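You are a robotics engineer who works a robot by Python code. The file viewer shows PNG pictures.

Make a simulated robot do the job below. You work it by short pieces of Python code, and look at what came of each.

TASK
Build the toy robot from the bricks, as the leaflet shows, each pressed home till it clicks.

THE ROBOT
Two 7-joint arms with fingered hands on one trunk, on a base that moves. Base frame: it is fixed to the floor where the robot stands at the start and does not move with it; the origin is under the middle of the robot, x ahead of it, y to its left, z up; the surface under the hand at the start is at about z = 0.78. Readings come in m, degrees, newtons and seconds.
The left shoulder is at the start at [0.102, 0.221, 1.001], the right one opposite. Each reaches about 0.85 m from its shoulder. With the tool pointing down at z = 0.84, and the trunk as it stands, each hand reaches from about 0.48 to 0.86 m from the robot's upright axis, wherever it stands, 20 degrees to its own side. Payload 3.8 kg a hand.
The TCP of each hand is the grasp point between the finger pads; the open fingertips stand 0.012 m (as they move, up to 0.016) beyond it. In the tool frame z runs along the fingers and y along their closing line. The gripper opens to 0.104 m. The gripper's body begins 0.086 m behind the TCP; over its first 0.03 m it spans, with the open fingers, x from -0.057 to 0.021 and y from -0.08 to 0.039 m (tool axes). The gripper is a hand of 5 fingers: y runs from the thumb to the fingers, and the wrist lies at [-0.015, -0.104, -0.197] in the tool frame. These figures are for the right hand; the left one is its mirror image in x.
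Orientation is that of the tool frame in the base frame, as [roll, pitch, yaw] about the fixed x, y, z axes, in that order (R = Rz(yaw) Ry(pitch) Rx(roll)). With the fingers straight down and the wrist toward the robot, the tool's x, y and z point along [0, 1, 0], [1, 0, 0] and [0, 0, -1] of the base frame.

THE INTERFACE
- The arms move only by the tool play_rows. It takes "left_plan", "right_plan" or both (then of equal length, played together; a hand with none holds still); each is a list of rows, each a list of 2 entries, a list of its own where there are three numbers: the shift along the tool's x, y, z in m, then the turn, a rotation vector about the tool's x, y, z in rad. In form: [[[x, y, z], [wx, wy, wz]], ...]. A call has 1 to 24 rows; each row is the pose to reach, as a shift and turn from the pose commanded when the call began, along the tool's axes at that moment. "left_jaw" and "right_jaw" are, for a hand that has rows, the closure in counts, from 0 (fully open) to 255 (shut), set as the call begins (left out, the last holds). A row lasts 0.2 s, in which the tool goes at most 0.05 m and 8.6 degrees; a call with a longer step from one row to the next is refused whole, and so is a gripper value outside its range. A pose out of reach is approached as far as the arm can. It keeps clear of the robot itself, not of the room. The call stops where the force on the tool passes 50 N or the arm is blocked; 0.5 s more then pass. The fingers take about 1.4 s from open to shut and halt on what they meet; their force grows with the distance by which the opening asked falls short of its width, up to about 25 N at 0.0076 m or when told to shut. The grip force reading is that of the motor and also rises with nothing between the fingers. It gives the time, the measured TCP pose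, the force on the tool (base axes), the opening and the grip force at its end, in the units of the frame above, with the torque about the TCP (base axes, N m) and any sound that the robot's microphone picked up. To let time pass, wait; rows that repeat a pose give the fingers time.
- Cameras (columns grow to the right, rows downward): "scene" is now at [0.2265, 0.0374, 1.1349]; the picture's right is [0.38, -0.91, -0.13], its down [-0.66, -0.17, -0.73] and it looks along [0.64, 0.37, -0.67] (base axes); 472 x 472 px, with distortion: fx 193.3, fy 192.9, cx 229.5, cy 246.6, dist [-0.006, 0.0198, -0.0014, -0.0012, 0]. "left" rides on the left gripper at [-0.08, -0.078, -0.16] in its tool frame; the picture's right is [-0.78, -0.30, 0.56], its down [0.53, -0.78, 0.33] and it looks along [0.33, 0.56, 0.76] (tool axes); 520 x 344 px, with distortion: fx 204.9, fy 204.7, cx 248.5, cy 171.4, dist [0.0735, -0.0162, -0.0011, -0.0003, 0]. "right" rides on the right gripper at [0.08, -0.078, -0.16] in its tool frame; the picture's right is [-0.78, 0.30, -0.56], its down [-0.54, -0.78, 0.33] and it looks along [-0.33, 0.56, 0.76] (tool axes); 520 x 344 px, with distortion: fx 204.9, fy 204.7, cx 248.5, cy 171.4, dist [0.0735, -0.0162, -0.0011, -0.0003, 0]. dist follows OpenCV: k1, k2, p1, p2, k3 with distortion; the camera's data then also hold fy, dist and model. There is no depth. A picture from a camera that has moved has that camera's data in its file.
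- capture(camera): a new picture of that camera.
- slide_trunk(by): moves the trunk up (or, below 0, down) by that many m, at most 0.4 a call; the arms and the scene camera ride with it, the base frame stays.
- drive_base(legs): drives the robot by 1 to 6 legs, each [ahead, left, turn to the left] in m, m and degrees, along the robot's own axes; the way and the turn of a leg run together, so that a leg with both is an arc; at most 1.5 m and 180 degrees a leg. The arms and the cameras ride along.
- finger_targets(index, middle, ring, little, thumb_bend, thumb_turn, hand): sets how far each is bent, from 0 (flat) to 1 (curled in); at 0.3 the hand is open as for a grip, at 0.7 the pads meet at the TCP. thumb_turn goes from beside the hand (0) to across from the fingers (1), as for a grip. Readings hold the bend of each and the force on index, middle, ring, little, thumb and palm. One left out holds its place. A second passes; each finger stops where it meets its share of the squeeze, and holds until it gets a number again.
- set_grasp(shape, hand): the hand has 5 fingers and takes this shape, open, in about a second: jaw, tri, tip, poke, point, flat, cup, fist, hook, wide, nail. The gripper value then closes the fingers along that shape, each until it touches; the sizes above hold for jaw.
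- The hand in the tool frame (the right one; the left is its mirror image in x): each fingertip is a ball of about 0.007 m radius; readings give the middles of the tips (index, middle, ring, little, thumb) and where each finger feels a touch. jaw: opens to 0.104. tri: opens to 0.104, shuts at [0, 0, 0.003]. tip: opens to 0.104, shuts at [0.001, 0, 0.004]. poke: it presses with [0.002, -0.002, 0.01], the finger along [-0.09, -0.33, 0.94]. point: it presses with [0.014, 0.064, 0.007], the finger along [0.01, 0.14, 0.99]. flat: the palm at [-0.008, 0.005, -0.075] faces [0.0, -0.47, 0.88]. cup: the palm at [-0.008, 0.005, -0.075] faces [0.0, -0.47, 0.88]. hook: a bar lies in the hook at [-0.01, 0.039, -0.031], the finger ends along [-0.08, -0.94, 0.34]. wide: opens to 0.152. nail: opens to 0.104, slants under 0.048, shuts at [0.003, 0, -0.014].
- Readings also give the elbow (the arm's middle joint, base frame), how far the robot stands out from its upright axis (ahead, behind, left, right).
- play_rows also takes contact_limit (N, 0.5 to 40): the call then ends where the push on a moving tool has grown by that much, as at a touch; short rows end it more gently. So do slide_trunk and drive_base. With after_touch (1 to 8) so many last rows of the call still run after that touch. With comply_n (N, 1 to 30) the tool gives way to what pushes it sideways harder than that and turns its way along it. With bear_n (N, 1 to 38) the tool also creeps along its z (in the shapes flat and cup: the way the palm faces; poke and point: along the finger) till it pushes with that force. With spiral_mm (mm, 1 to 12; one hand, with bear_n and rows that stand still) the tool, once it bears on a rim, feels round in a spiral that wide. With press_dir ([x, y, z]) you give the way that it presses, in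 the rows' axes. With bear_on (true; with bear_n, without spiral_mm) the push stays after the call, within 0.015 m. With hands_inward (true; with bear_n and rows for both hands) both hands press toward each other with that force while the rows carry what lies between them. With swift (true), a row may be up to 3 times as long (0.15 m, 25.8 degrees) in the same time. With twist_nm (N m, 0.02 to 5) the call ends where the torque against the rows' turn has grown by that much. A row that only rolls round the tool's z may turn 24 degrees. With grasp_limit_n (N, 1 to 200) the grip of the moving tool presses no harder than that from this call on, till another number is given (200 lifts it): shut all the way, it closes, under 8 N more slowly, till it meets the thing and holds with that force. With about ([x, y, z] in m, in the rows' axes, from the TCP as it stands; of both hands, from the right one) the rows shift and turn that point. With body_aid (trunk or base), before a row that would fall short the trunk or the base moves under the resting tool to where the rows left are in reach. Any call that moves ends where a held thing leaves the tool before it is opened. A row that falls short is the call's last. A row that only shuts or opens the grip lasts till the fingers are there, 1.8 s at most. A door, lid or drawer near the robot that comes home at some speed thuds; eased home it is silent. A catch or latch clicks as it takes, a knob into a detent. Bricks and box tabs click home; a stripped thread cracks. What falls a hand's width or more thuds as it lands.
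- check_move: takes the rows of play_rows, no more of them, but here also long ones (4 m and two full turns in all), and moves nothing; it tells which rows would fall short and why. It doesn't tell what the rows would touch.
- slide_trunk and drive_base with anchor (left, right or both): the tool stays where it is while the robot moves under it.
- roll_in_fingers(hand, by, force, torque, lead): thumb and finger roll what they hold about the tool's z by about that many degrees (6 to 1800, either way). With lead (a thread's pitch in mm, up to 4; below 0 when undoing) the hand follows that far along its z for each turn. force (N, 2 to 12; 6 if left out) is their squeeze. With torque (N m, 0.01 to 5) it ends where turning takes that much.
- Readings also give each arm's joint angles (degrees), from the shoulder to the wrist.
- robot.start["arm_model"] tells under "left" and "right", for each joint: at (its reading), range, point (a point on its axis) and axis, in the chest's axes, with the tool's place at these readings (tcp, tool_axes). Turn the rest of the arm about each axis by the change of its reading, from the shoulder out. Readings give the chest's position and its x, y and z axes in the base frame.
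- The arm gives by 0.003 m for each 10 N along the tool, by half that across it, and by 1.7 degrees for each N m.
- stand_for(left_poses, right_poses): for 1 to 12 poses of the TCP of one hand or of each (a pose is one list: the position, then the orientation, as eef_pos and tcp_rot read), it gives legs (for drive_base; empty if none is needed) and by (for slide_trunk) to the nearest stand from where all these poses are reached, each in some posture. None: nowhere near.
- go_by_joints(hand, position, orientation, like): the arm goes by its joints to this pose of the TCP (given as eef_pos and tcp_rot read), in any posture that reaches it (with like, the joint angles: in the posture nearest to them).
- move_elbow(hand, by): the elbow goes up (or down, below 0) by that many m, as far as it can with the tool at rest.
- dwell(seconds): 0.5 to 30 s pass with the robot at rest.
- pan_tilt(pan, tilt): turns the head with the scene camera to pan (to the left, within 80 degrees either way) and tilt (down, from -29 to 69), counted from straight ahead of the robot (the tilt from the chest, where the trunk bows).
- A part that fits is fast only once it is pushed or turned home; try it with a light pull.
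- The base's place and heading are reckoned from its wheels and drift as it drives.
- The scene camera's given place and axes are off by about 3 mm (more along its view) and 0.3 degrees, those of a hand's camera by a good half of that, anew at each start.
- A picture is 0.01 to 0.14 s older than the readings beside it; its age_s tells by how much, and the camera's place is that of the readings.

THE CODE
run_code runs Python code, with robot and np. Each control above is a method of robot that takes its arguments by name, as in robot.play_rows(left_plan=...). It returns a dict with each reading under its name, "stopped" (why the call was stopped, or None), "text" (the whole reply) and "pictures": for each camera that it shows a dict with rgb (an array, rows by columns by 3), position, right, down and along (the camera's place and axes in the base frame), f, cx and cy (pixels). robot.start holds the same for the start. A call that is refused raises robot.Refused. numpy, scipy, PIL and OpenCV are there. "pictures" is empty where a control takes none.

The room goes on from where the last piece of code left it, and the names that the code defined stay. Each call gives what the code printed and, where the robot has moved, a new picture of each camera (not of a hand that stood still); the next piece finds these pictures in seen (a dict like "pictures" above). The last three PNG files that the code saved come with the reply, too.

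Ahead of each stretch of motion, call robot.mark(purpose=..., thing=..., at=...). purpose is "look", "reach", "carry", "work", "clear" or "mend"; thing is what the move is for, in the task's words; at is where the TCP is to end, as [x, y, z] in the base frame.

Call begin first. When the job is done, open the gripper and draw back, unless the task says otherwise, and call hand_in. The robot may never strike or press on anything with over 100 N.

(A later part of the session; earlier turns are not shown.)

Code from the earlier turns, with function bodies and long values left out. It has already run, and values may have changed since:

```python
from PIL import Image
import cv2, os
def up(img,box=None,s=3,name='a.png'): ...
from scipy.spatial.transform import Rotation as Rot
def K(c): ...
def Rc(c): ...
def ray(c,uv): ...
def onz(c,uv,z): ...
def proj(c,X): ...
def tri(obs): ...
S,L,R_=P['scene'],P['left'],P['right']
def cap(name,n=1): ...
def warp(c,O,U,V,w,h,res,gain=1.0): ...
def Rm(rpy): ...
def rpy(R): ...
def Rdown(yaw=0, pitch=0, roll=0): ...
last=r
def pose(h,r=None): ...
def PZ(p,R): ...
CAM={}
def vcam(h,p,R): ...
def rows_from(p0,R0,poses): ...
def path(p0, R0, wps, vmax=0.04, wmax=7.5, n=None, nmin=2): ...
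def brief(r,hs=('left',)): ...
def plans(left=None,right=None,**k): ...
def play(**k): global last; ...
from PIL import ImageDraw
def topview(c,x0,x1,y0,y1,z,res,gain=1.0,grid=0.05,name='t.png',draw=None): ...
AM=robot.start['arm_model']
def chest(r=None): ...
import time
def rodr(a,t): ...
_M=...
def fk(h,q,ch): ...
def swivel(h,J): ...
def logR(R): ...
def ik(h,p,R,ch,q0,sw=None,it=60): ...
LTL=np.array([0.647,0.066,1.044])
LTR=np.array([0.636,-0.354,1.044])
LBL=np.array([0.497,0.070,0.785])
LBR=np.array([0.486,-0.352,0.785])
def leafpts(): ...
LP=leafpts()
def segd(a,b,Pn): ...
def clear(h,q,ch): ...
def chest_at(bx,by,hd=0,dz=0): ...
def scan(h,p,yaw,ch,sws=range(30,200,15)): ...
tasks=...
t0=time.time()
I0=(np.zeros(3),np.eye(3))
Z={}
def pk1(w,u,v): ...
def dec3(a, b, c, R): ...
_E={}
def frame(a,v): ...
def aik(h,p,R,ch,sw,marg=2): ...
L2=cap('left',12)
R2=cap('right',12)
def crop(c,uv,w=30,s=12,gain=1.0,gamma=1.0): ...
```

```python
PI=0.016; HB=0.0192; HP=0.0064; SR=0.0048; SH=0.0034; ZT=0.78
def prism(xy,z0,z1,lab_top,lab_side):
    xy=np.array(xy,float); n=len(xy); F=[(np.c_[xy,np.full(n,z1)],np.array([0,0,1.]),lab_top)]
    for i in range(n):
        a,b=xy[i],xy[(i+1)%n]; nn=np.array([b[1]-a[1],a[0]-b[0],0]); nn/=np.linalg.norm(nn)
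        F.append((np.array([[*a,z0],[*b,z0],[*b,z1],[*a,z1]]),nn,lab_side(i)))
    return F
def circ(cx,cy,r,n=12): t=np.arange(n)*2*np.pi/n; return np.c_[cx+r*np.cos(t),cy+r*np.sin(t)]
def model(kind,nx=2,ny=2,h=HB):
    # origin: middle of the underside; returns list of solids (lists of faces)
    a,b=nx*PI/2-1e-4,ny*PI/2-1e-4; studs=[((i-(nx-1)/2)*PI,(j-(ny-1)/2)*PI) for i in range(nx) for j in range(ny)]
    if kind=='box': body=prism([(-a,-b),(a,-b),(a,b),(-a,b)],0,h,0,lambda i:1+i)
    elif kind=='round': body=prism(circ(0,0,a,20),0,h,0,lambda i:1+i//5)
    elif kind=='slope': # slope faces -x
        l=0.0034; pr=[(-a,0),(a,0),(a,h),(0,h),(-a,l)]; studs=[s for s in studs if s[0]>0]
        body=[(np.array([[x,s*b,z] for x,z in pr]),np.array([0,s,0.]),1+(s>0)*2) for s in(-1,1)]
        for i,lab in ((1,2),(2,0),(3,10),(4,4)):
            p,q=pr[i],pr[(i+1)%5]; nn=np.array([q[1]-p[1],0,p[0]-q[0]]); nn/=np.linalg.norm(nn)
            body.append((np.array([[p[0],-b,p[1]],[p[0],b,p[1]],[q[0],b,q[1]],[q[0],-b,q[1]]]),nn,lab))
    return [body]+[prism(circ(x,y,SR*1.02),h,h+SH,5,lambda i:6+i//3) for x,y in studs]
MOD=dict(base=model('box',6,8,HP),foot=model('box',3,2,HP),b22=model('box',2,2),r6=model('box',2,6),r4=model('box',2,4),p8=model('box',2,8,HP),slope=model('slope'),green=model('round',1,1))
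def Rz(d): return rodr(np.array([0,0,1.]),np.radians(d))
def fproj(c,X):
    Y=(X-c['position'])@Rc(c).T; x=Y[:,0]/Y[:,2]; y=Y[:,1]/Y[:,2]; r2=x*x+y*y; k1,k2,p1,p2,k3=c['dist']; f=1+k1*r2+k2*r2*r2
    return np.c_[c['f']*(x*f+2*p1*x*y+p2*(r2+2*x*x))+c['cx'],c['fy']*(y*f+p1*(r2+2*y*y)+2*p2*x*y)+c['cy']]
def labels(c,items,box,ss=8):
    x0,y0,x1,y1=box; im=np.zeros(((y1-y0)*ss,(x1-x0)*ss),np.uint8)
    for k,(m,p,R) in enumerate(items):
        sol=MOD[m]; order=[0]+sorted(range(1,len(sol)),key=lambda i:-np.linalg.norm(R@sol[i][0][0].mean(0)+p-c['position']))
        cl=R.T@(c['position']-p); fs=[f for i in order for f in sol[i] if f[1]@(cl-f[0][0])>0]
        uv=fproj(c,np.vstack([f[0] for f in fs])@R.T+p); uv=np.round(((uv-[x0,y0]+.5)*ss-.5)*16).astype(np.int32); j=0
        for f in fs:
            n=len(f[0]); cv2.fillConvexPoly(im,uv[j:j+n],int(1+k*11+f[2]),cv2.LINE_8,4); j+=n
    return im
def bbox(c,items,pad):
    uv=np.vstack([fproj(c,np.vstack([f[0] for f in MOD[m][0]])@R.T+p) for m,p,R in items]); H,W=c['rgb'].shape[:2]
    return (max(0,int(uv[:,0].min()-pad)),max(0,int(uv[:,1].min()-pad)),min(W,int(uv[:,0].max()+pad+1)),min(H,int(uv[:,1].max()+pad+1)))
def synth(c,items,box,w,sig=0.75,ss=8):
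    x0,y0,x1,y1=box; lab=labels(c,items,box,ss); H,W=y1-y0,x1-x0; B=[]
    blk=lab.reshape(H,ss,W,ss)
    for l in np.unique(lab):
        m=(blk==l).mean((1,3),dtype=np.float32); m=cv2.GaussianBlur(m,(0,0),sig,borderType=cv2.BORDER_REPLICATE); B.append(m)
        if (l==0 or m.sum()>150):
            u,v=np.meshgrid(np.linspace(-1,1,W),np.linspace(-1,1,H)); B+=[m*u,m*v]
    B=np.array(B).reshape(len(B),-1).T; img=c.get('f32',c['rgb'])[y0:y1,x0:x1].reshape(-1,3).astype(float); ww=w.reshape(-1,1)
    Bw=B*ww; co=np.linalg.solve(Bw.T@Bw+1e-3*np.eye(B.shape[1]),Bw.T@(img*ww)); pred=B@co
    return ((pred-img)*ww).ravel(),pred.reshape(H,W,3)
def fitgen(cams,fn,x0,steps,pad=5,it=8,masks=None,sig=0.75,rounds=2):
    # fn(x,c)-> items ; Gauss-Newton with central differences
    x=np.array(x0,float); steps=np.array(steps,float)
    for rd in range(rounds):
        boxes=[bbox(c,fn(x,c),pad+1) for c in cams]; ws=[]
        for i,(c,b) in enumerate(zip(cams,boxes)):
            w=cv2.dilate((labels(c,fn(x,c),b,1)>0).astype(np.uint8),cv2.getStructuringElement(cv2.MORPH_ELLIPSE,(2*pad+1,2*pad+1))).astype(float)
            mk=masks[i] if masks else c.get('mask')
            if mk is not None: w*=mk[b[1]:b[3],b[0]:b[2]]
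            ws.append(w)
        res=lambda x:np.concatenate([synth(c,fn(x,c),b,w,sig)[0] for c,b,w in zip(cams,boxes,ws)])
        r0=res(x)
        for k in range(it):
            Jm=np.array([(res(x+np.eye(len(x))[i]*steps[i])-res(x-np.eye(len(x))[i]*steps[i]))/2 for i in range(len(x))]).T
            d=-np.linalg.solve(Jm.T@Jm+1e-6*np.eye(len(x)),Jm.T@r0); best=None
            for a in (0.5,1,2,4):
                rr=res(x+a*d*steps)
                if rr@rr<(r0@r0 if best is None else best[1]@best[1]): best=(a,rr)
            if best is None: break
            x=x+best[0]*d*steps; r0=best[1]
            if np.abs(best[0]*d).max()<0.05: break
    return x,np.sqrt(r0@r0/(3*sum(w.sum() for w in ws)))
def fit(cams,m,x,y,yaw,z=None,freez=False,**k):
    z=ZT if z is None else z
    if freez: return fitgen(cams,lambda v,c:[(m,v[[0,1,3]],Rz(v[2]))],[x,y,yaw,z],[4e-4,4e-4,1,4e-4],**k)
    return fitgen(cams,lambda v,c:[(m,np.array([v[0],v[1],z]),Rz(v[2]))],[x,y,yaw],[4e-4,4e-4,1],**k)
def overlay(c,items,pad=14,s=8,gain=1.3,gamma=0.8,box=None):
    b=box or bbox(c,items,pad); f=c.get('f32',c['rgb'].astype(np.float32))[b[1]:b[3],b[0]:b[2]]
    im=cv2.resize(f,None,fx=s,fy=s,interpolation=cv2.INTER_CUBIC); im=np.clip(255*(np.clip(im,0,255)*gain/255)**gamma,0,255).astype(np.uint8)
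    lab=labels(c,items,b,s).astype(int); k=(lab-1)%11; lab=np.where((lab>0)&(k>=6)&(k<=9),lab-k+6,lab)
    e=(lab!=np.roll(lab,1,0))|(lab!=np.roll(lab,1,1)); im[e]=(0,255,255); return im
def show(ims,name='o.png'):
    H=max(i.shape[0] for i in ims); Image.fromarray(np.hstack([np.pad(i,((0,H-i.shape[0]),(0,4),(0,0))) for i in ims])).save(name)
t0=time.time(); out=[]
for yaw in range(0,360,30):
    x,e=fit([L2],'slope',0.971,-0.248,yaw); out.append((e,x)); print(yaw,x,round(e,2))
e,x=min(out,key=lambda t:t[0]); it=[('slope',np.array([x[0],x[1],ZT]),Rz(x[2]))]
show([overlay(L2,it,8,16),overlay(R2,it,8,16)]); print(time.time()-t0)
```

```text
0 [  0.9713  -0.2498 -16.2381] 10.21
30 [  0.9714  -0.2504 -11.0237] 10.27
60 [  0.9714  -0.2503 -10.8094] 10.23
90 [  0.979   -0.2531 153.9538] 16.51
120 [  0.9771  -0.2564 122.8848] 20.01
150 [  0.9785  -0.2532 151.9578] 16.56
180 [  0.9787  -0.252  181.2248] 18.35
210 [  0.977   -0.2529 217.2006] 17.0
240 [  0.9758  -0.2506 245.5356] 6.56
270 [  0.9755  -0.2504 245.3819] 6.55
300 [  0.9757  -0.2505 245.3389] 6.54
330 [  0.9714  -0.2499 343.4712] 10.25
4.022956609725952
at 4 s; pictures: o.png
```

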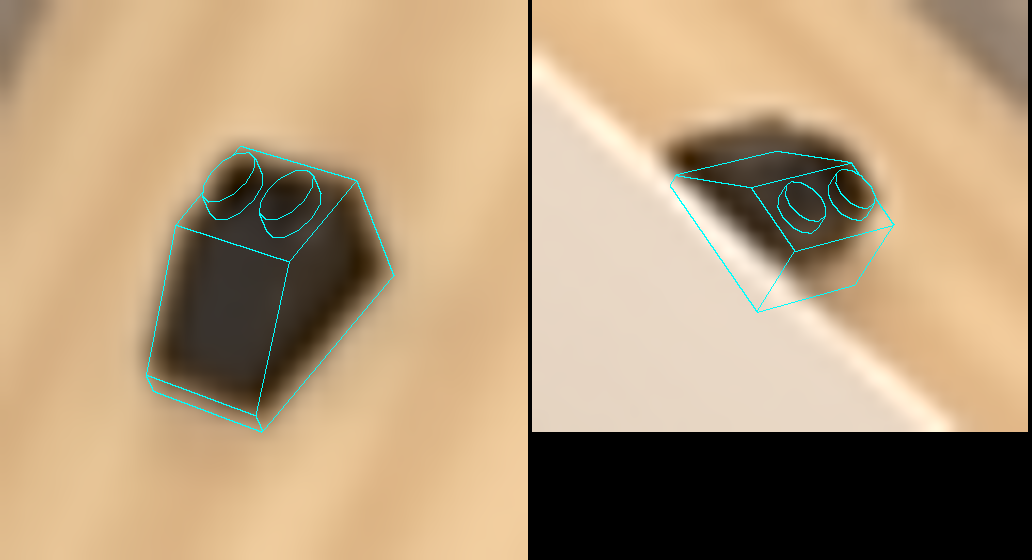

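```python
PARTS={}
for n,m,x,y,yaw,cams in [('foot1','foot',.999,.233,-60,[L]),('foot2','foot',.918,-.332,32,[L2]),('blue1','b22',.685,.105,-3,[L,L2]),('blue2','b22',.924,-.07,-3,[L2]),('r6','r6',.551,.177,-90,[L,L2]),('r4','r4',.546,.326,30,[L]),('p8','p8',.84,-.075,-2,[L2]),('yel1','foot',.901,.242,68,[L,L2]),('yel2','foot',.785,.29,-77,[L]),('white','b22',.654,.323,15,[L,L2]),('green','green',.762,.197,0,[L,L2]),('base','base',.94,.117,-3,[L])]:
    v,e=fit(cams,m,x,y,yaw,freez=len(cams)>1); PARTS[n]=(m,v); print(n,v,round(e,1))
PARTS['slope']=('slope',np.array([.9757,-.2505,245.3]))
LP=leafpts()[::1]
SW=list(range(30,181,10))
def best(h,p,yaw,ch,R=None):
    R=Rdown(yaw) if R is None else R; o=[]
    for sw in SW:
        qs=[q for q in aik(h,np.array(p),R,ch,sw,4) if q[0]>0 and q[3]>20 and abs(q[4])<150]
        if qs: o.append((sw,clear(h,qs[0],ch).min()))
    return o
def summ(o):
    if not o: return '   --   '
    b=max(o,key=lambda t:min(t[1],0.11)-1e-5*abs(t[0]-60)); return '%3.0f@%3d '%(b[1]*1000,b[0])
LT=[('f1L',[.999,.233,.785],-60),('f1S',[.999,.233,.785],30),('pl0',[.93,.085,.79],-3),('top0',[.94,.12,.93],-3),('b1',[.685,.105,.79],-93),('b2',[.924,-.07,.79],-3),('b2-',[.924,-.07,.79],-93),('r6',[.551,.177,.79],-90),('r4',[.546,.326,.79],30),('p8',[.84,-.075,.785],-2),('y1',[.901,.242,.785],68),('y1-',[.901,.242,.785],-112),('y2',[.785,.29,.785],-77),('wh',[.654,.323,.79],-75),('f2S',[.918,-.332,.785],-58),('slp',[.975,-.25,.79],-25)]
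print(' '*18+''.join('%-8s'%t[0] for t in LT))
for bx in (0.15,0.22,0.3):
  for by in (-0.12,0.0,0.075):
    for hd in (0,-20,-40):
        ch=chest_at(bx,by,hd); print('%.2f %5.2f %4d  '%(bx,by,hd),''.join(summ(best('left',p,y,ch)) for n,p,y in LT))
RT=[('f2L',[.918,-.332,.785],32),('f2S',[.918,-.332,.785],122),('pl0',[.93,.085,.79],-3),('pl90',[.93,.085,.79],87),('slp',[.975,-.25,.79],-25),('top90',[.94,.12,.88],87),('p8',[.84,-.075,.785],-2)]
print(' '*18+''.join('%-8s'%t[0] for t in RT))
for bx in (0.3,):
  for by in (-0.24,-0.12,0.0,0.075):
    for hd in (-20,0,20,40):
        ch=chest_at(bx,by,hd); print('%.2f %5.2f %4d  '%(bx,by,hd),''.join(summ(best('right',p,y,ch)) for n,p,y in RT))
```

```text
foot1 [  1.0045   0.2348 -61.8277] 6.3
foot2 [ 0.9229 -0.3374 33.1464] 6.7
blue1 [ 0.6835  0.1082 -5.4529  0.7797] 7.8
blue2 [ 0.9277 -0.0735 -5.16  ] 7.6
r6 [  0.5507   0.178  -90.4017   0.7794] 11.7
r4 [ 0.5474  0.3274 30.249 ] 8.5
p8 [ 0.8428 -0.0765 -2.5522] 6.0
yel1 [ 0.9033  0.2426 63.9077  0.7802] 6.1
yel2 [  0.787    0.2913 -75.891 ] 6.5
white [ 0.6537  0.3225 16.1494  0.7796] 8.8
green [ 0.7636  0.1972 32.1713  0.7803] 5.6
base [ 0.9425  0.1172 -3.7774] 5.0
                  f1L     f1S     pl0     top0    b1      b2      b2-     r6      r4      p8      y1      y1-     y2      wh      f2S     slp     
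0.15 -0.12    0      --      --   110@ 80 113@ 70 120@ 60  16@ 80    --   116@ 60 163@ 60  25@ 60 119@ 60    --   246@ 60 286@ 60    --      --   
0.15 -0.12  -20      --   117@ 60 127@ 60 129@ 60 120@ 60  65@ 60    --   116@ 60    --    48@ 60 146@ 60    --   210@ 60 250@ 60    --     8@ 50 
0.15 -0.12  -40      --   114@ 90 117@ 70 123@ 70 120@ 60  68@ 70  49@100    --      --    46@ 50 126@ 70    --   156@ 60 203@ 60  18@120  24@120 
0.15  0.00    0      --      --   134@ 60 139@ 60 120@ 60    --      --   116@ 60    --    32@ 60 158@ 60    --   294@ 60 286@ 60    --      --   
0.15  0.00  -20      --   196@ 60 160@ 60 165@ 60 120@ 60  86@ 60    --   116@ 60    --    69@ 60 190@ 60    --   274@ 60 281@ 60    --      --   
0.15  0.00  -40      --   159@ 60 160@ 60 163@ 60 120@ 60 107@ 70 105@100    --      --    82@ 50 170@ 60    --   212@ 60    --     9@ 60   9@ 50 
0.15  0.07    0      --      --   136@ 60 144@ 60 120@ 60    --      --   116@ 60    --    20@ 70 163@ 60    --   294@ 60 286@ 60    --      --   
0.15  0.07  -20      --   228@ 60 170@ 60 179@ 60 120@ 60  83@ 70    --      --      --    71@ 60 204@ 70    --   294@ 60 286@ 60    --      --   
0.15  0.07  -40   198@ 60 206@ 60 174@ 60 182@ 60 120@ 60 120@ 60 121@ 60    --      --    91@ 50 206@ 80 203@ 60 245@ 60    --      --      --   
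0.22 -0.12    0      --   150@ 60 143@ 60 146@ 60 120@ 60  77@ 60    --   116@ 70    --    60@ 50 168@ 60    --   236@ 60 261@ 60    --      --   
0.22 -0.12  -20      --   126@ 60 135@ 60 142@ 60 120@ 60  99@ 80  92@110    --      --    78@ 50 138@ 60    --   170@ 50 199@ 60  42@140  51@140 
0.22 -0.12  -40      --   114@100 117@ 80 114@ 70    --    91@150  70@120    --      --    62@ 70 116@ 80    --   127@ 60 156@160  22@120   8@ 40 
0.22  0.00    0      --   221@ 60 167@ 60 175@ 60 120@ 60  86@ 60    --   116@ 60    --    71@ 60 201@ 70    --   294@ 60 286@ 60    --      --   
0.22  0.00  -20   198@ 60 199@ 60 178@ 60 187@ 60 120@ 60 131@ 60 133@ 60    --      --    99@ 50 209@ 80 200@ 60 226@ 50 226@ 60    --    10@ 40 
0.22  0.00  -40   138@ 60 140@ 60 140@ 60 143@ 60 120@ 60 114@ 80 112@ 80    --      --   105@ 60 154@ 80 147@ 80 162@ 60    --    21@130  35@ 90 
0.22  0.07    0      --   239@ 60 173@ 60 185@ 60 120@ 60  68@ 70    --      --      --    68@ 60 208@ 80    --   294@ 60 286@ 60    --      --   
0.22  0.07  -20   255@ 60 250@ 60 184@ 60 199@ 60 120@ 60 134@ 60 163@ 60    --      --   102@ 50 217@ 90 257@ 60 269@ 60 269@ 60    --      --   
0.22  0.07  -40   189@ 60 186@ 60 183@ 60 186@ 60 120@ 60 143@ 60 148@ 60    --      --   111@ 60 193@ 90 189@ 60 193@ 60    --    19@ 70  54@ 80 
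0.30 -0.12    0   141@ 60 152@ 60 154@ 60 159@ 60 120@ 60 114@ 70 110@ 80    --      --    94@ 50 167@ 70 149@ 70 190@ 60 194@ 60  28@140  52@150 
0.30 -0.12  -20   108@100 111@ 80 119@ 90 113@ 70 120@ 60  94@110  89@110    --      --    86@ 80 111@ 70 110@100 126@ 60    --    44@140  34@130 
0.30 -0.12  -40    58@120  85@140  87@100  87@ 90    --    79@140  66@160    --      --      --    87@110  60@120  87@130    --     7@ 60   8@ 80 
0.30  0.00    0   233@ 60 229@ 60 184@ 60 197@ 60 120@ 60 140@ 60 161@ 60    --      --   105@ 50 216@ 90 235@ 60 245@ 60 245@ 70    --      --   
0.30  0.00  -20   168@ 60 167@ 60 165@ 60 166@ 60    --   135@ 60 143@ 60    --      --   111@ 60 168@ 90 168@ 60 168@ 60    --    46@ 70  72@ 80 
0.30  0.00  -40    96@ 80  96@ 80  96@ 90  96@ 80    --    87@100  89@ 90    --      --    86@100  96@ 90  96@ 80    --      --    33@ 90  46@ 90 
0.30  0.07    0   291@ 60 276@ 60 188@ 60 206@ 60 120@ 60 136@ 60 174@ 60    --      --   104@ 50 223@ 90 292@ 60 294@ 60 286@ 50    --      --   
0.30  0.07  -20   223@ 60 223@ 60 191@ 60 212@ 60    --   171@ 60 196@ 60    --      --   111@ 60 223@100 223@ 60 223@ 60    --      --    73@ 70 
0.30  0.07  -40   143@ 70 143@ 50 143@ 60 143@ 60    --   131@ 60 137@ 60    --      --   111@ 70 143@100 143@ 60    --      --    74@ 80  93@ 80 
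                  f2L     f2S     pl0     pl90    slp     top90   p8      
0.30 -0.24  -20   178@ 60    --      --      --      --      --      --   
0.30 -0.24    0   191@ 60 149@ 60    --      --   117@ 60    --    73@ 80 
0.30 -0.24   20   130@ 60 115@ 60   9@ 70  10@ 60 106@110    --    76@150 
0.30 -0.24   40    80@140  65@130  19@140   9@ 40  46@ 90  12@130  12@ 90 
0.30 -0.12  -20   144@ 60    --      --      --    52@ 80    --    29@ 80 
0.30 -0.12    0   125@ 60  82@100    --      --    87@140    --    60@130 
0.30 -0.12   20   110@110  62@110  56@150  25@140  56@110  37@140  58@130 
0.30 -0.12   40    82@110  43@160  20@130   9@ 30  71@150  14@120  61@140 
0.30  0.00  -20    90@ 80    --      --      --    35@140    --    28@160 
0.30  0.00    0   108@ 80   8@100  79@150  29@140  63@130  49@150  49@140 
0.30  0.00   20    93@160   6@ 80  60@140  30@130  27@ 90  47@130  11@100 
0.30  0.00   40    85@160  27@160   9@ 50   8@ 80  84@150   9@ 80    --   
0.30  0.07  -20    41@ 90    --    19@130    --    30@140    --    24@150 
0.30  0.07    0    60@ 90    --    88@150  45@140  31@120  64@140  20@120 
0.30  0.07   20    94@170   6@110  33@120  22@120 105@150  42@120  44@140 
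0.30  0.07   40    85@160   7@150  62@140  57@150  87@140  65@140    --
at 4 s; pictures: none, as the robot has not moved
```

```python
show([crop(L,(272,178),30,9,2.0,0.7),crop(S,(215,250),30,9,2.5,0.7)],'a.png')
print('L floor',onz(L,[(262,187),(275,180),(286,174)],0.0))
print('R2 floor',onz(R2,[(243,343),(256,290)],0.0))
LT2=[('f2S',[.923,-.337,.785],-57),('f2S hi',[.923,-.337,.86],-57),('slp',[.975,-.25,.79],-25),('pl-93',[.93,.085,.79],-94),('top87',[.94,.12,.885],86),('b2',[.928,-.074,.79],-5),('green',[.763,.197,.79],-60),('pl0',[.93,.085,.79],-4)]
print(' '*18+''.join('%-8s'%t[0] for t in LT2))
for bx in (0.28,0.3):
  for by in (0.04,0.075):
    for hd in (-35,-40,-45,-50,-55):
        ch=chest_at(bx,by,hd); print('%.2f %5.2f %4d  '%(bx,by,hd),''.join(summ(best('left',p,y,ch)) for n,p,y in LT2))
ch=chest_at(.3,.075,-45)
for sw in range(40,140,10):
    for q in aik('left',np.array([.923,-.337,.785]),Rdown(-57),ch,sw)[:1]: print(sw,q.round(),clear('left',q,ch),fk('left',q,ch)[2][[1,3]].ravel())
```

```text
L floor [[1.098  0.8027 0.    ]
 [1.0894 0.692  0.    ]
 [1.0831 0.6032 0.    ]]
R2 floor [[ 0.219  -1.2122 -0.    ]
 [ 0.4929 -1.2139  0.    ]]
                  f2S     f2S hi  slp     pl-93   top87   b2      green   pl0     
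0.28  0.04  -35    50@ 70  45@ 80  76@ 80 147@ 60    --   125@ 60 149@ 80 148@ 60 
0.28  0.04  -40    47@ 80  46@140  69@ 90 129@ 60 131@130 113@ 70    --   128@ 50 
0.28  0.04  -45    40@ 90  38@ 90  59@ 90 113@ 70 114@120 105@100    --   114@ 70 
0.28  0.04  -50    30@ 90  28@ 80  46@ 90 101@110 101@140  93@130    --   101@ 90 
0.28  0.04  -55    17@ 90  18@120  32@ 90  90@130  91@140  82@150    --    91@110 
0.28  0.07  -35    57@ 80  49@ 80  90@ 80 173@ 60    --   150@ 60 166@ 70 173@ 60 
0.28  0.07  -40    60@ 80  55@ 80  87@ 80 154@ 60    --   135@ 60    --   154@ 60 
0.28  0.07  -45    57@ 70  53@ 80  79@ 90 135@ 60 135@120 119@ 60    --   134@ 50 
0.28  0.07  -50    49@ 80  47@ 90  69@ 90 118@ 70 118@120 110@ 90    --   118@ 60 
0.28  0.07  -55    39@ 90  37@ 90  56@ 90 103@ 90 103@120  98@130    --   103@ 70 
0.30  0.04  -35    60@ 80  55@ 80  81@ 90 136@ 60    --   121@ 60    --   137@ 60 
0.30  0.04  -40    54@ 80  51@ 90  72@ 90 117@ 60 117@120 111@ 90    --   117@ 50 
0.30  0.04  -45    44@ 90  43@ 90  60@ 90 100@ 70 100@120  95@100    --   100@ 70 
0.30  0.04  -50    32@ 90  31@ 80  46@ 90  85@ 90  85@120  82@140    --    85@ 70 
0.30  0.04  -55    19@ 90  18@100  30@ 90  74@120  74@140  69@140    --    75@ 90 
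0.30  0.07  -35    71@ 80  65@ 80  99@ 80 163@ 60    --   147@ 60    --   163@ 60 
0.30  0.07  -40    71@ 80  66@ 80  93@ 80 143@ 60    --   131@ 60    --   143@ 60 
0.30  0.07  -45    65@ 80  61@ 80  83@ 90 123@ 50 123@120 114@ 60    --   123@ 50 
0.30  0.07  -50    55@ 80  53@ 90  71@ 90 105@ 60 105@120 103@130    --   105@ 60 
0.30  0.07  -55    43@ 90  41@ 90  56@ 90  89@ 70  89@120  87@130    --    89@ 60 
40 [ 76.  21. -35.  73.  35. -78.  14.] [0.0537 0.1896 0.2474 0.2031 0.3229] [0.5281 0.1594 1.0022 0.7645 0.0465 0.8697]
50 [ 80.  26. -45.  73.  42. -74.  19.] [0.0588 0.1927 0.2474 0.2031 0.3229] [0.5281 0.1594 1.0022 0.7799 0.059  0.8896]
60 [ 86.  30. -55.  73.  49. -70.  23.] [0.0621 0.1919 0.2474 0.2031 0.3229] [0.5281 0.1594 1.0022 0.7926 0.0689 0.9126]
70 [ 92.  33. -66.  73.  56. -66.  27.] [0.0644 0.1878 0.2474 0.2031 0.3229] [0.5281 0.1594 1.0022 0.8022 0.076  0.938 ]
80 [ 99.  35. -78.  73.  63. -61.  30.] [0.065  0.1801 0.2474 0.2031 0.3228] [0.5281 0.1594 1.0022 0.8083 0.0801 0.9651]
90 [107.  35. -90.  73.  70. -56.  32.] [0.064  0.1722 0.2474 0.2031 0.3228] [0.5281 0.1594 1.0022 0.8109 0.0809 0.993 ]
100 [ 115.   35. -102.   73.   77.  -50.   34.] [0.0616 0.1648 0.2474 0.2031 0.3228] [0.5281 0.1594 1.0022 0.8097 0.0785 1.021 ]
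110 [ 122.   33. -114.   73.   84.  -45.   36.] [0.0566 0.1581 0.2474 0.2031 0.3228] [0.5281 0.1594 1.0022 0.8049 0.073  1.0481]
120 [ 128.   29. -125.   73.   93.  -39.   36.] [0.0488 0.1525 0.2474 0.2031 0.3228] [0.5281 0.1594 1.0022 0.7966 0.0644 1.0735]
130 [ 133.   25. -135.   73.  102.  -33.   35.] [0.0415 0.148  0.2474 0.2031 0.3228] [0.5281 0.1594 1.0022 0.7851 0.0532 1.0965]
at 4 s; pictures: a.png
```

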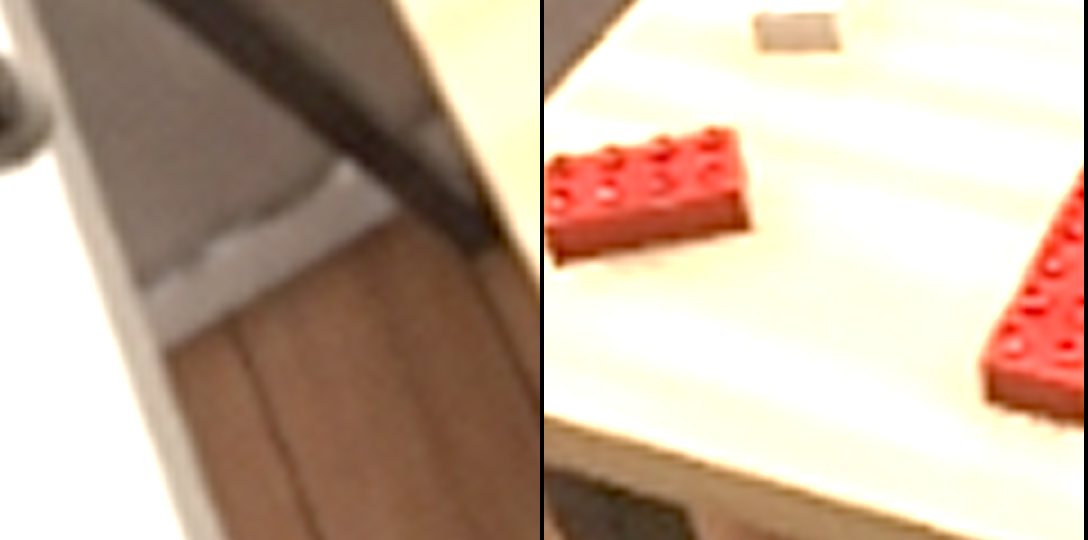

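```python
print(last['stands out'])
for rr in (robot.start,last):
    for h in ('left','right'):
        p,T,J,A=fk(h,rr[h+'_joint angles'],chest(rr)); print(h,J[3],A[3],'upper dir',A[2],'fore',A[4])
J=fk('left',robot.start['left_joint angles'],chest(robot.start))[2]
print(fproj(S,J[[0,1,2,3,4,5]]))
for uv in [(47,394),(20,370),(0,361),(0,440),(30,412)]:
    d=ray(S,uv)[0]; d/=np.linalg.norm(d); pts=S['position']+np.linspace(0.05,0.6,200)[:,None]*d; print(uv,segd(J[1],J[3],pts),segd(J[3],J[5],pts))
for roll in (0,-10,-20,-30):
    R=Rdown(-57,0,roll); print('roll',roll,'wrist',np.array([.923,-.337,.785])+R@[.015,-.104,-.197])
    for by in (0.075,0.1):
        print('   by',by,[ (hd,summ(best('left',[.923,-.337,.785],0,chest_at(.3,by,hd),R))) for hd in (-25,-30,-35,-40,-45)])
for dz in (-0.1,-0.05,0.05,0.1):
    print('dz',dz,[ (hd,summ(best('left',[.923,-.337,.785],-57,chest_at(.3,.075,hd,dz)))) for hd in (-20,-25,-30,-35,-40,-45,-55)])
```

```text
[0.781, 0.316, 0.415, 0.57]
left [0.2047 0.4953 0.981 ] [ 0.7769 -0.3334 -0.5342] upper dir [-0.2967 -0.9421  0.1566] fore [-0.4436  0.3121 -0.8402]
right [ 0.3383 -0.39    1.0417] [-0.4531 -0.4553  0.7665] upper dir [ 0.7639 -0.6414  0.0705] fore [-0.068   0.8749  0.4795]
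left [0.3643 0.3432 1.0436] [ 0.3961 -0.6493 -0.6492] upper dir [-0.8762 -0.4787 -0.0558] fore [-0.7567  0.1696 -0.6313]
right [ 0.1664 -0.5016  1.0621] [-0.8822 -0.1151  0.4564] upper dir [ 0.1825 -0.9774  0.1063] fore [0.3604 0.4583 0.8124]
[[-3111.093   4165.7762]
 [-1343.3154  1409.1348]
 [ -319.8484   508.2179]
 [ -111.7065   285.366 ]
 [ -145.1045   190.6732]
 [ -663.1854  -459.1773]]
(47, 394) 0.09931294977349533 0.2215652210858353
(20, 370) 0.08568922140427193 0.1713439682360992
(0, 361) 0.07443123013092103 0.14477817874843577
(0, 440) 0.07722954602925301 0.22788778748272093
(30, 412) 0.0900435835613727 0.22447788654234607
roll 0 wrist [ 0.8789 -0.2416  0.982 ]
   by 0.075 [(-25, ' 37@ 70 '), (-30, ' 63@ 70 '), (-35, ' 71@ 80 '), (-40, ' 71@ 80 '), (-45, ' 65@ 80 ')]
   by 0.1 [(-25, '   --   '), (-30, ' 50@ 70 '), (-35, ' 72@ 70 '), (-40, ' 78@ 80 '), (-45, ' 77@ 80 ')]
roll -10 wrist [ 0.9074 -0.2231  0.9764]
   by 0.075 [(-25, ' 33@ 70 '), (-30, ' 67@ 70 '), (-35, ' 77@ 80 '), (-40, ' 76@ 80 '), (-45, ' 70@ 80 ')]
   by 0.1 [(-25, '   --   '), (-30, ' 51@ 70 '), (-35, ' 78@ 70 '), (-40, ' 84@ 80 '), (-45, ' 83@ 80 ')]
roll -20 wrist [ 0.9347 -0.2054  0.965 ]
   by 0.075 [(-25, '   --   '), (-30, ' 69@ 80 '), (-35, ' 80@ 80 '), (-40, ' 80@ 80 '), (-45, ' 73@ 80 ')]
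   by 0.1 [(-25, '   --   '), (-30, '   --   '), (-35, ' 80@ 70 '), (-40, ' 88@ 80 '), (-45, ' 86@ 80 ')]
roll -30 wrist [ 0.9599 -0.1891  0.9481]
   by 0.075 [(-25, '   --   '), (-30, ' 64@ 80 '), (-35, ' 81@ 80 '), (-40, ' 81@ 80 '), (-45, ' 75@ 80 ')]
   by 0.1 [(-25, '   --   '), (-30, '   --   '), (-35, ' 79@ 80 '), (-40, ' 90@ 80 '), (-45, ' 88@ 80 ')]
dz -0.1 [(-20, ' 99@ 70 '), (-25, '106@ 80 '), (-30, '101@ 80 '), (-35, ' 90@ 80 '), (-40, ' 74@ 90 '), (-45, ' 54@ 80 '), (-55, ' 13@ 60 ')]
dz -0.05 [(-20, ' 59@ 70 '), (-25, ' 82@ 70 '), (-30, ' 88@ 80 '), (-35, ' 85@ 80 '), (-40, ' 76@ 80 '), (-45, ' 63@ 80 '), (-55, ' 29@ 90 ')]
dz 0.05 [(-20, '   --   '), (-25, '   --   '), (-30, '   --   '), (-35, ' 38@ 70 '), (-40, ' 52@ 70 '), (-45, ' 57@ 80 '), (-55, ' 53@130 ')]
dz 0.1 [(-20, '   --   '), (-25, '   --   '), (-30, '   --   '), (-35, '   --   '), (-40, ' 37@140 '), (-45, ' 68@140 '), (-55, ' 82@130 ')]
at 4 s; pictures: none, as the robot has not moved
```

```python
robot.mark(purpose='look',thing='room between the left arm and the leaflet',at=[0.70,0.231,1.041])
last=robot.pan_tilt(pan=62,tilt=35)
S3=cap('scene',3)
p,T,J,A=fk('left',last['left_joint angles'],chest())
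I=Image.fromarray(S3['rgb']).resize((944,944),Image.LANCZOS); d=ImageDraw.Draw(I)
def dl(d,c,a,b,col,s=2):
    X=a+(b-a)*np.linspace(0,1,30)[:,None]; ok=((X-c['position'])@c['along'])>0.4*np.linalg.norm(X-c['position'],axis=1)
    if ok.sum()>1: d.line([tuple((u+.5)*s) for u in fproj(c,X[ok])],fill=col)
dl(d,S3,J[1],J[1]-A[2]*0.292,'red'); dl(d,S3,J[1],J[3],'yellow'); dl(d,S3,J[5]+A[4]*0.328,J[5],'red'); dl(d,S3,J[3],J[5],'yellow'); dl(d,S3,J[5],p,'cyan')
I.save('s.png'); print(S3['position'])
```

```text
[0.1792 0.0777 1.1379]
at 6 s; pictures: scene, s.png
```

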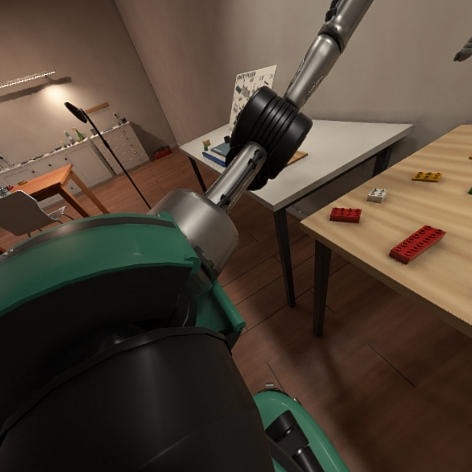

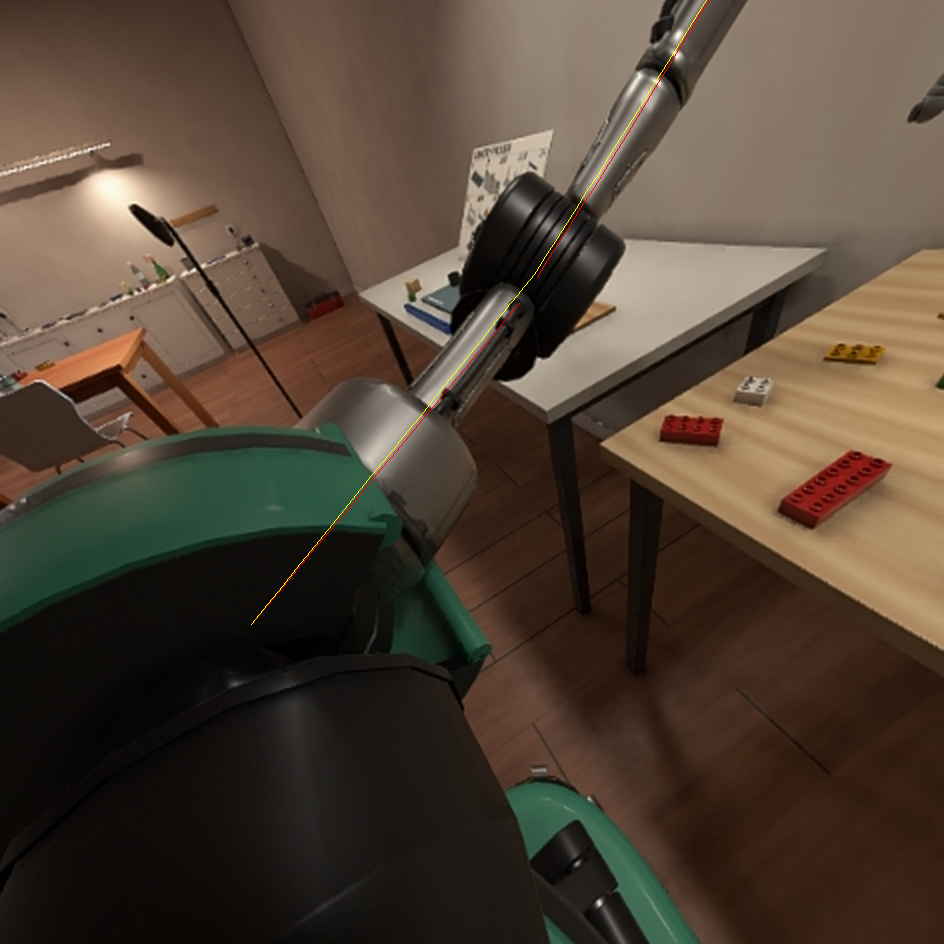

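```python
def leafpts():
    a,b=np.meshgrid(np.r_[0,0.02,0.05,0.1,np.linspace(.15,1,18)],np.linspace(0,1,31)); a=a.reshape(-1,1);b=b.reshape(-1,1)
    return (LTL*(1-a)+LTR*a)*(1-b)+(LBL*(1-a)+LBR*a)*b
LP=leafpts()
def clear(h,q,ch):
    p,T,J,A=fk(h,q,ch); s=1 if h=='left' else -1; cam=p+T@CAM[h][0]; palm=p+T@[0.015*s,-0.02,-0.09]; ua=-A[2]*s; fa=A[4]*s
    pd=lambda x:np.linalg.norm(LP-x,axis=1).min()
    return np.array([pd(J[1])-0.10,segd(J[1],J[1]+ua*.12,LP)-.055,segd(J[1],J[1]+ua*.292,LP)-.025,pd(J[3])-.07,segd(J[5]+fa*.328,J[5],LP)-.025,segd(J[5],palm,LP)-.055,segd(J[5],cam,LP)-.035,segd(palm,p,LP)-.06])
print(' '*18+''.join('%-8s'%t[0] for t in LT2))
for bx in (0.28,0.3):
  for by in (0.04,0.075):
    for hd in (-30,-35,-40,-45,-50):
        ch=chest_at(bx,by,hd); print('%.2f %5.2f %4d  '%(bx,by,hd),''.join(summ(best('left',p,y,ch)) for n,p,y in LT2))
ch=chest_at(.3,.075,-38)
for sw in range(40,140,10):
    for q in aik('left',np.array([.923,-.337,.785]),Rdown(-57),ch,sw)[:1]: print(sw,q.round(),clear('left',q,ch))
print(' '*18+''.join('%-8s'%t[0] for t in RT))
for by in (-0.12,0.0,0.075):
    for hd in (0,10,20):
        ch=chest_at(.3,by,hd); print('%.2f %5.2f %4d  '%(.3,by,hd),''.join(summ(best('right',p,y,ch)) for n,p,y in RT))
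# how does the arm choose its elbow? compare a least-motion prediction with the first move
def simulate(h,q,ch,poses):
    Q=[]
    for p,R in poses:
        q,ok=ik(h,np.array(p),R,ch,q,None,12); Q.append((q.copy(),ok))
    return Q
for h,tg in (('left',([0.70,0.23,1.04],Rdown(-40))),('right',([0.40,-0.36,1.14],Rdown(0)))):
    Q=simulate(h,robot.start[h+'_joint angles'],chest(robot.start),path(*pose(h,robot.start),[tg],n=30)); print(Q[-1][0].round(1),last[h+'_joint angles'])
```

```text
f2S     f2S hi  slp     pl-93   top87   b2      green   pl0     
0.28  0.04  -30    26@110  27@ 90  46@100  68@ 60  68@120  68@ 60  68@ 60  68@ 60 
0.28  0.04  -35    16@140  28@140  36@100  49@ 60    --    49@ 60  49@ 80  49@ 60 
0.28  0.04  -40     6@ 90  18@140  26@ 90  31@ 60  31@130  31@ 60    --    31@ 50 
0.28  0.04  -45    -4@ 90   3@130  14@ 90  14@ 50  14@120  14@ 60    --    14@ 70 
0.28  0.04  -50   -15@ 90 -12@120   1@ 90   1@ 60   1@120   1@ 60    --     1@ 60 
0.28  0.07  -30    29@ 50  10@ 50  60@ 80  94@ 60  94@120  94@ 60  94@ 60  94@ 60 
0.28  0.07  -35    33@100  32@ 90  55@ 90  74@ 60    --    74@ 60  74@ 70  74@ 60 
0.28  0.07  -40    24@ 90  31@140  46@ 90  54@ 60    --    54@ 60    --    54@ 60 
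0.28  0.07  -45    15@ 80  18@130  35@ 80  35@ 60  35@120  35@ 60    --    35@ 50 
0.28  0.07  -50     6@ 80   7@130  18@ 70  18@ 70  18@120  18@ 60    --    18@ 60 
0.30  0.04  -30    25@ 90  32@140  47@ 90  56@ 60  56@120  56@ 60  56@ 70  56@ 60 
0.30  0.04  -35    18@ 80  21@140  36@ 80  37@ 60    --    37@ 60    --    37@ 60 
0.30  0.04  -40    10@ 80   9@140  17@ 60  17@ 60  17@120  17@ 60    --    17@ 50 
0.30  0.04  -45    -1@ 90  -2@ 90  -0@ 60  -0@ 50  -0@120  -0@ 60    --    -0@ 60 
0.30  0.04  -50   -15@ 90 -15@ 90 -15@ 60 -15@ 60 -15@120 -15@ 60    --   -15@ 60 
0.30  0.07  -30    42@ 90  37@ 70  65@ 90  83@ 60  83@120  83@ 60    --    83@ 60 
0.30  0.07  -35    35@ 90  36@110  58@ 90  63@ 60    --    63@ 60    --    63@ 60 
0.30  0.07  -40    29@ 80  27@100  43@ 60  43@ 60    --    43@ 60    --    43@ 60 
0.30  0.07  -45    21@ 80  19@ 90  23@ 60  23@ 50  23@120  23@ 60    --    23@ 50 
0.30  0.07  -50     5@ 60   5@ 70   5@ 60   5@ 60   5@120   5@ 60    --     5@ 60 
40 [ 82.  10. -41.  62.  35. -74.  12.] [0.0508 0.0184 0.0474 0.0956 0.1693 0.1925 0.1681 0.2736]
50 [ 86.  14. -50.  62.  43. -71.  16.] [0.0508 0.0238 0.0532 0.0983 0.1726 0.1925 0.1681 0.2735]
60 [ 90.  17. -60.  62.  50. -67.  20.] [0.0508 0.0277 0.0573 0.0977 0.172  0.1925 0.1681 0.2735]
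70 [ 96.  20. -70.  62.  58. -63.  23.] [0.0508 0.0303 0.0598 0.0941 0.1678 0.1925 0.1681 0.2735]
80 [101.  21. -80.  62.  65. -59.  25.] [0.0508 0.0314 0.0605 0.0874 0.1605 0.1925 0.1681 0.2735]
90 [107.  21. -90.  62.  73. -54.  28.] [0.0508 0.0312 0.0592 0.0798 0.1528 0.1925 0.1681 0.2735]
100 [ 113.   21. -101.   62.   81.  -50.   29.] [0.0508 0.03   0.0559 0.0724 0.1454 0.1925 0.1681 0.2735]
110 [ 119.   19. -111.   62.   89.  -45.   30.] [0.0508 0.0279 0.0498 0.0655 0.1386 0.1925 0.1681 0.2735]
120 [ 124.   17. -121.   62.   98.  -40.   29.] [0.0508 0.0256 0.0421 0.0594 0.1326 0.1925 0.1681 0.2735]
130 [ 128.   14. -131.   62.  108.  -35.   27.] [0.0508 0.0231 0.0352 0.0541 0.1275 0.1925 0.1681 0.2735]
                  f2L     f2S     pl0     pl90    slp     top90   p8      
0.30 -0.12    0    82@ 70  55@100    --      --    52@ 90    --    46@140 
0.30 -0.12   10    51@ 60  42@120  11@150   4@140  50@130  -9@130  51@140 
0.30 -0.12   20    23@ 60  20@110  23@150   2@140  17@110  10@140  23@130 
0.30  0.00    0    85@ 90 -22@ 90  32@150  -9@140  16@130  -2@150  36@140 
0.30  0.00   10    53@ 80  -9@ 90  53@150  31@140   9@ 80  42@140  15@120 
0.30  0.00   20    26@ 70 -12@ 90  25@140   9@130   5@ 80  17@130  -6@ 90 
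0.30  0.07    0    47@100    --    54@150   1@140  -2@120  17@140   9@120 
0.30  0.07   10    44@100 -21@120  55@140  18@130 -18@ 40  37@130 -18@ 40 
0.30  0.07   20    27@100 -22@100  15@120   8@120  27@130  20@120  27@140 
[110.5  25.6 -34.6  51.5  65.9 -98.1 -22.1] [112.4, 28.6, -42.3, 51.9, 72.9, -95.1, -20.7]
[ 137.5   77.2  -55.   107.2   96.5 -115.    30.9] [138.9, 77.8, -57.0, 107.2, 96.8, -115.6, 30.6]
at 6 s; pictures: none, as the robot has not moved
```

```python
robot.mark(purpose='reach',thing='first black foot plate',at=[0.95,0.25,1.04])
last=robot.drive_base(legs=[[0.25,0.02,0]]); brief(last,('left','right')); print(last['robot x, y, heading'],last['chest position'])
S4=cap('scene',2); L4=cap('left',4); up(L4['rgb'],None,2.5,'l.png')
```

```text
t 9.3 stopped: None
left [0.9468, 0.2547, 1.0397] [180.0, 0.0, 50.5] F [-0.6, 0.3, -0.7] T [0.02, 0.0, -0.01] open 0.1038 grip 0.1 ff [0.0, 0.1, 0.0, 0.0, 0.0, 0.0]
  joints [112.3, 28.6, -42.3, 51.9, 72.9, -95.1, -20.7] elbow [0.6101, 0.3697, 1.0436]
right [0.6482, -0.3397, 1.141] [-179.9, 0.1, 90.2] F [0.6, 0.4, 0.5] T [0.0, 0.0, 0.01] open 0.1037 grip 0.0 ff [0.1, 0.0, 0.0, 0.1, 0.1, 0.0]
  joints [138.9, 77.7, -57.0, 107.3, 96.9, -115.7, 30.7] elbow [0.4154, -0.4788, 1.0647]
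[0.2494, 0.0233, 0.1] [0.3119, 0.0204, 1.017]
at 9 s; pictures: scene, right, left, l.png
```

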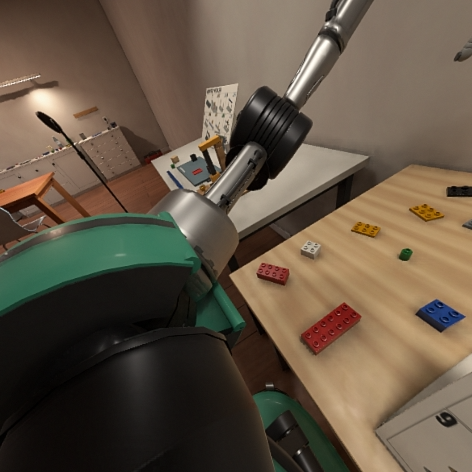

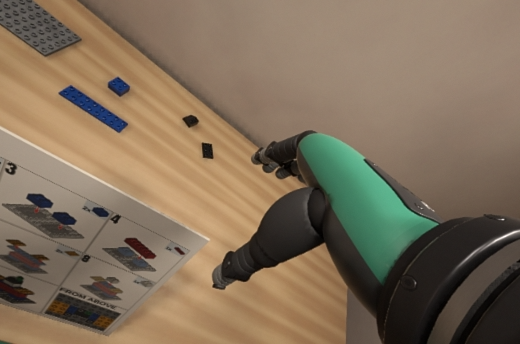

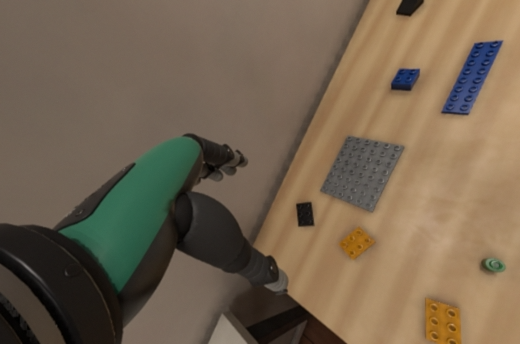

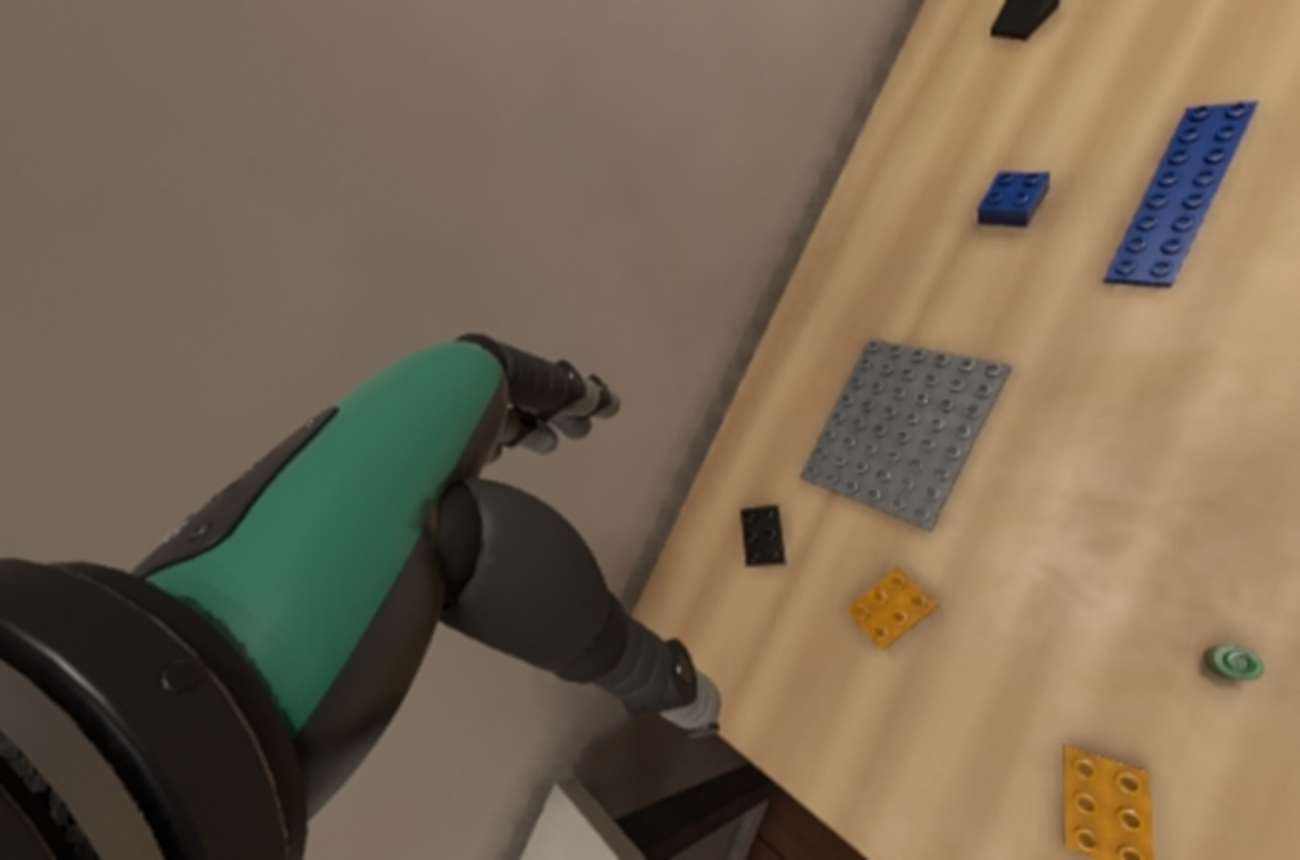

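```python
R4=cap('right',6)
for n in ('foot1','base','yel1','blue2','p8','green'):
    m,v=PARTS[n]; w,e=fit([L4],m,*v[:3]); print(n,w,w-v[:3],round(e,1))
for n in ('foot2','slope','blue2','p8'):
    m,v=PARTS[n]; w,e=fit([R4],m,*v[:3]); print('R',n,w,w-v[:3],round(e,1))
p,R=pose('left')
for hd in (0,-10,-20,-30):
    ch=chest_at(.25-hd/600,.023-hd/600,hd); print(hd,[(sw,aik('left',p,R,ch,sw,0)[0].round()[[4,5,6]].tolist()) for sw in (40,60,80,100) if aik('left',p,R,ch,sw,0)])
LU=(LBR-LBL);LW=np.linalg.norm(LU);LU/=LW;LV=LBL-LTL;LH=np.linalg.norm(LV);LV/=LH
Image.fromarray(warp(R4,LTL+LU*.19,LU,LV,.24,LH,0.00025,1.8)).save('s.png')
```

```text
foot1 [  1.0029   0.2309 -60.9676] [-0.0015 -0.0039  0.8601] 5.9
base [ 0.9414  0.115  -3.7663] [-0.0011 -0.0023  0.0111] 6.0
yel1 [ 0.9033  0.241  64.3827] [-0.     -0.0016  0.4751] 6.6
blue2 [ 0.927  -0.0747 -6.2321] [-0.0007 -0.0012 -1.0721] 7.5
p8 [ 0.8423 -0.0777 -2.8902] [-0.0005 -0.0012 -0.3381] 8.5
green [ 0.7633  0.1959 49.6162] [-0.0002 -0.0012 17.4449] 11.1
R foot2 [ 0.9219 -0.3341 31.8588] [-0.0009  0.0034 -1.2876] 8.1
R slope [  0.977   -0.2473 243.7086] [ 0.0013  0.0032 -1.5914] 8.7
R blue2 [ 0.9299 -0.0715 -6.3367] [ 0.0022  0.002  -1.1767] 7.2
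R p8 [ 0.845  -0.0745 -2.775 ] [ 0.0022  0.002  -0.2229] 7.4
0 [(40, [68.0, -97.0, -21.0]), (60, [86.0, -89.0, -19.0]), (80, [105.0, -81.0, -20.0]), (100, [124.0, -73.0, -23.0])]
-10 [(40, [72.0, -103.0, -12.0]), (60, [88.0, -92.0, -10.0]), (80, [105.0, -81.0, -11.0]), (100, [123.0, -70.0, -16.0])]
-20 [(40, [76.0, -106.0, -6.0]), (60, [92.0, -93.0, -5.0]), (80, [107.0, -81.0, -7.0]), (100, [124.0, -69.0, -12.0])]
-30 [(40, [81.0, -109.0, -2.0]), (60, [96.0, -95.0, -2.0]), (80, [110.0, -81.0, -5.0]), (100, [126.0, -69.0, -12.0])]
at 9 s; pictures: s.png
```

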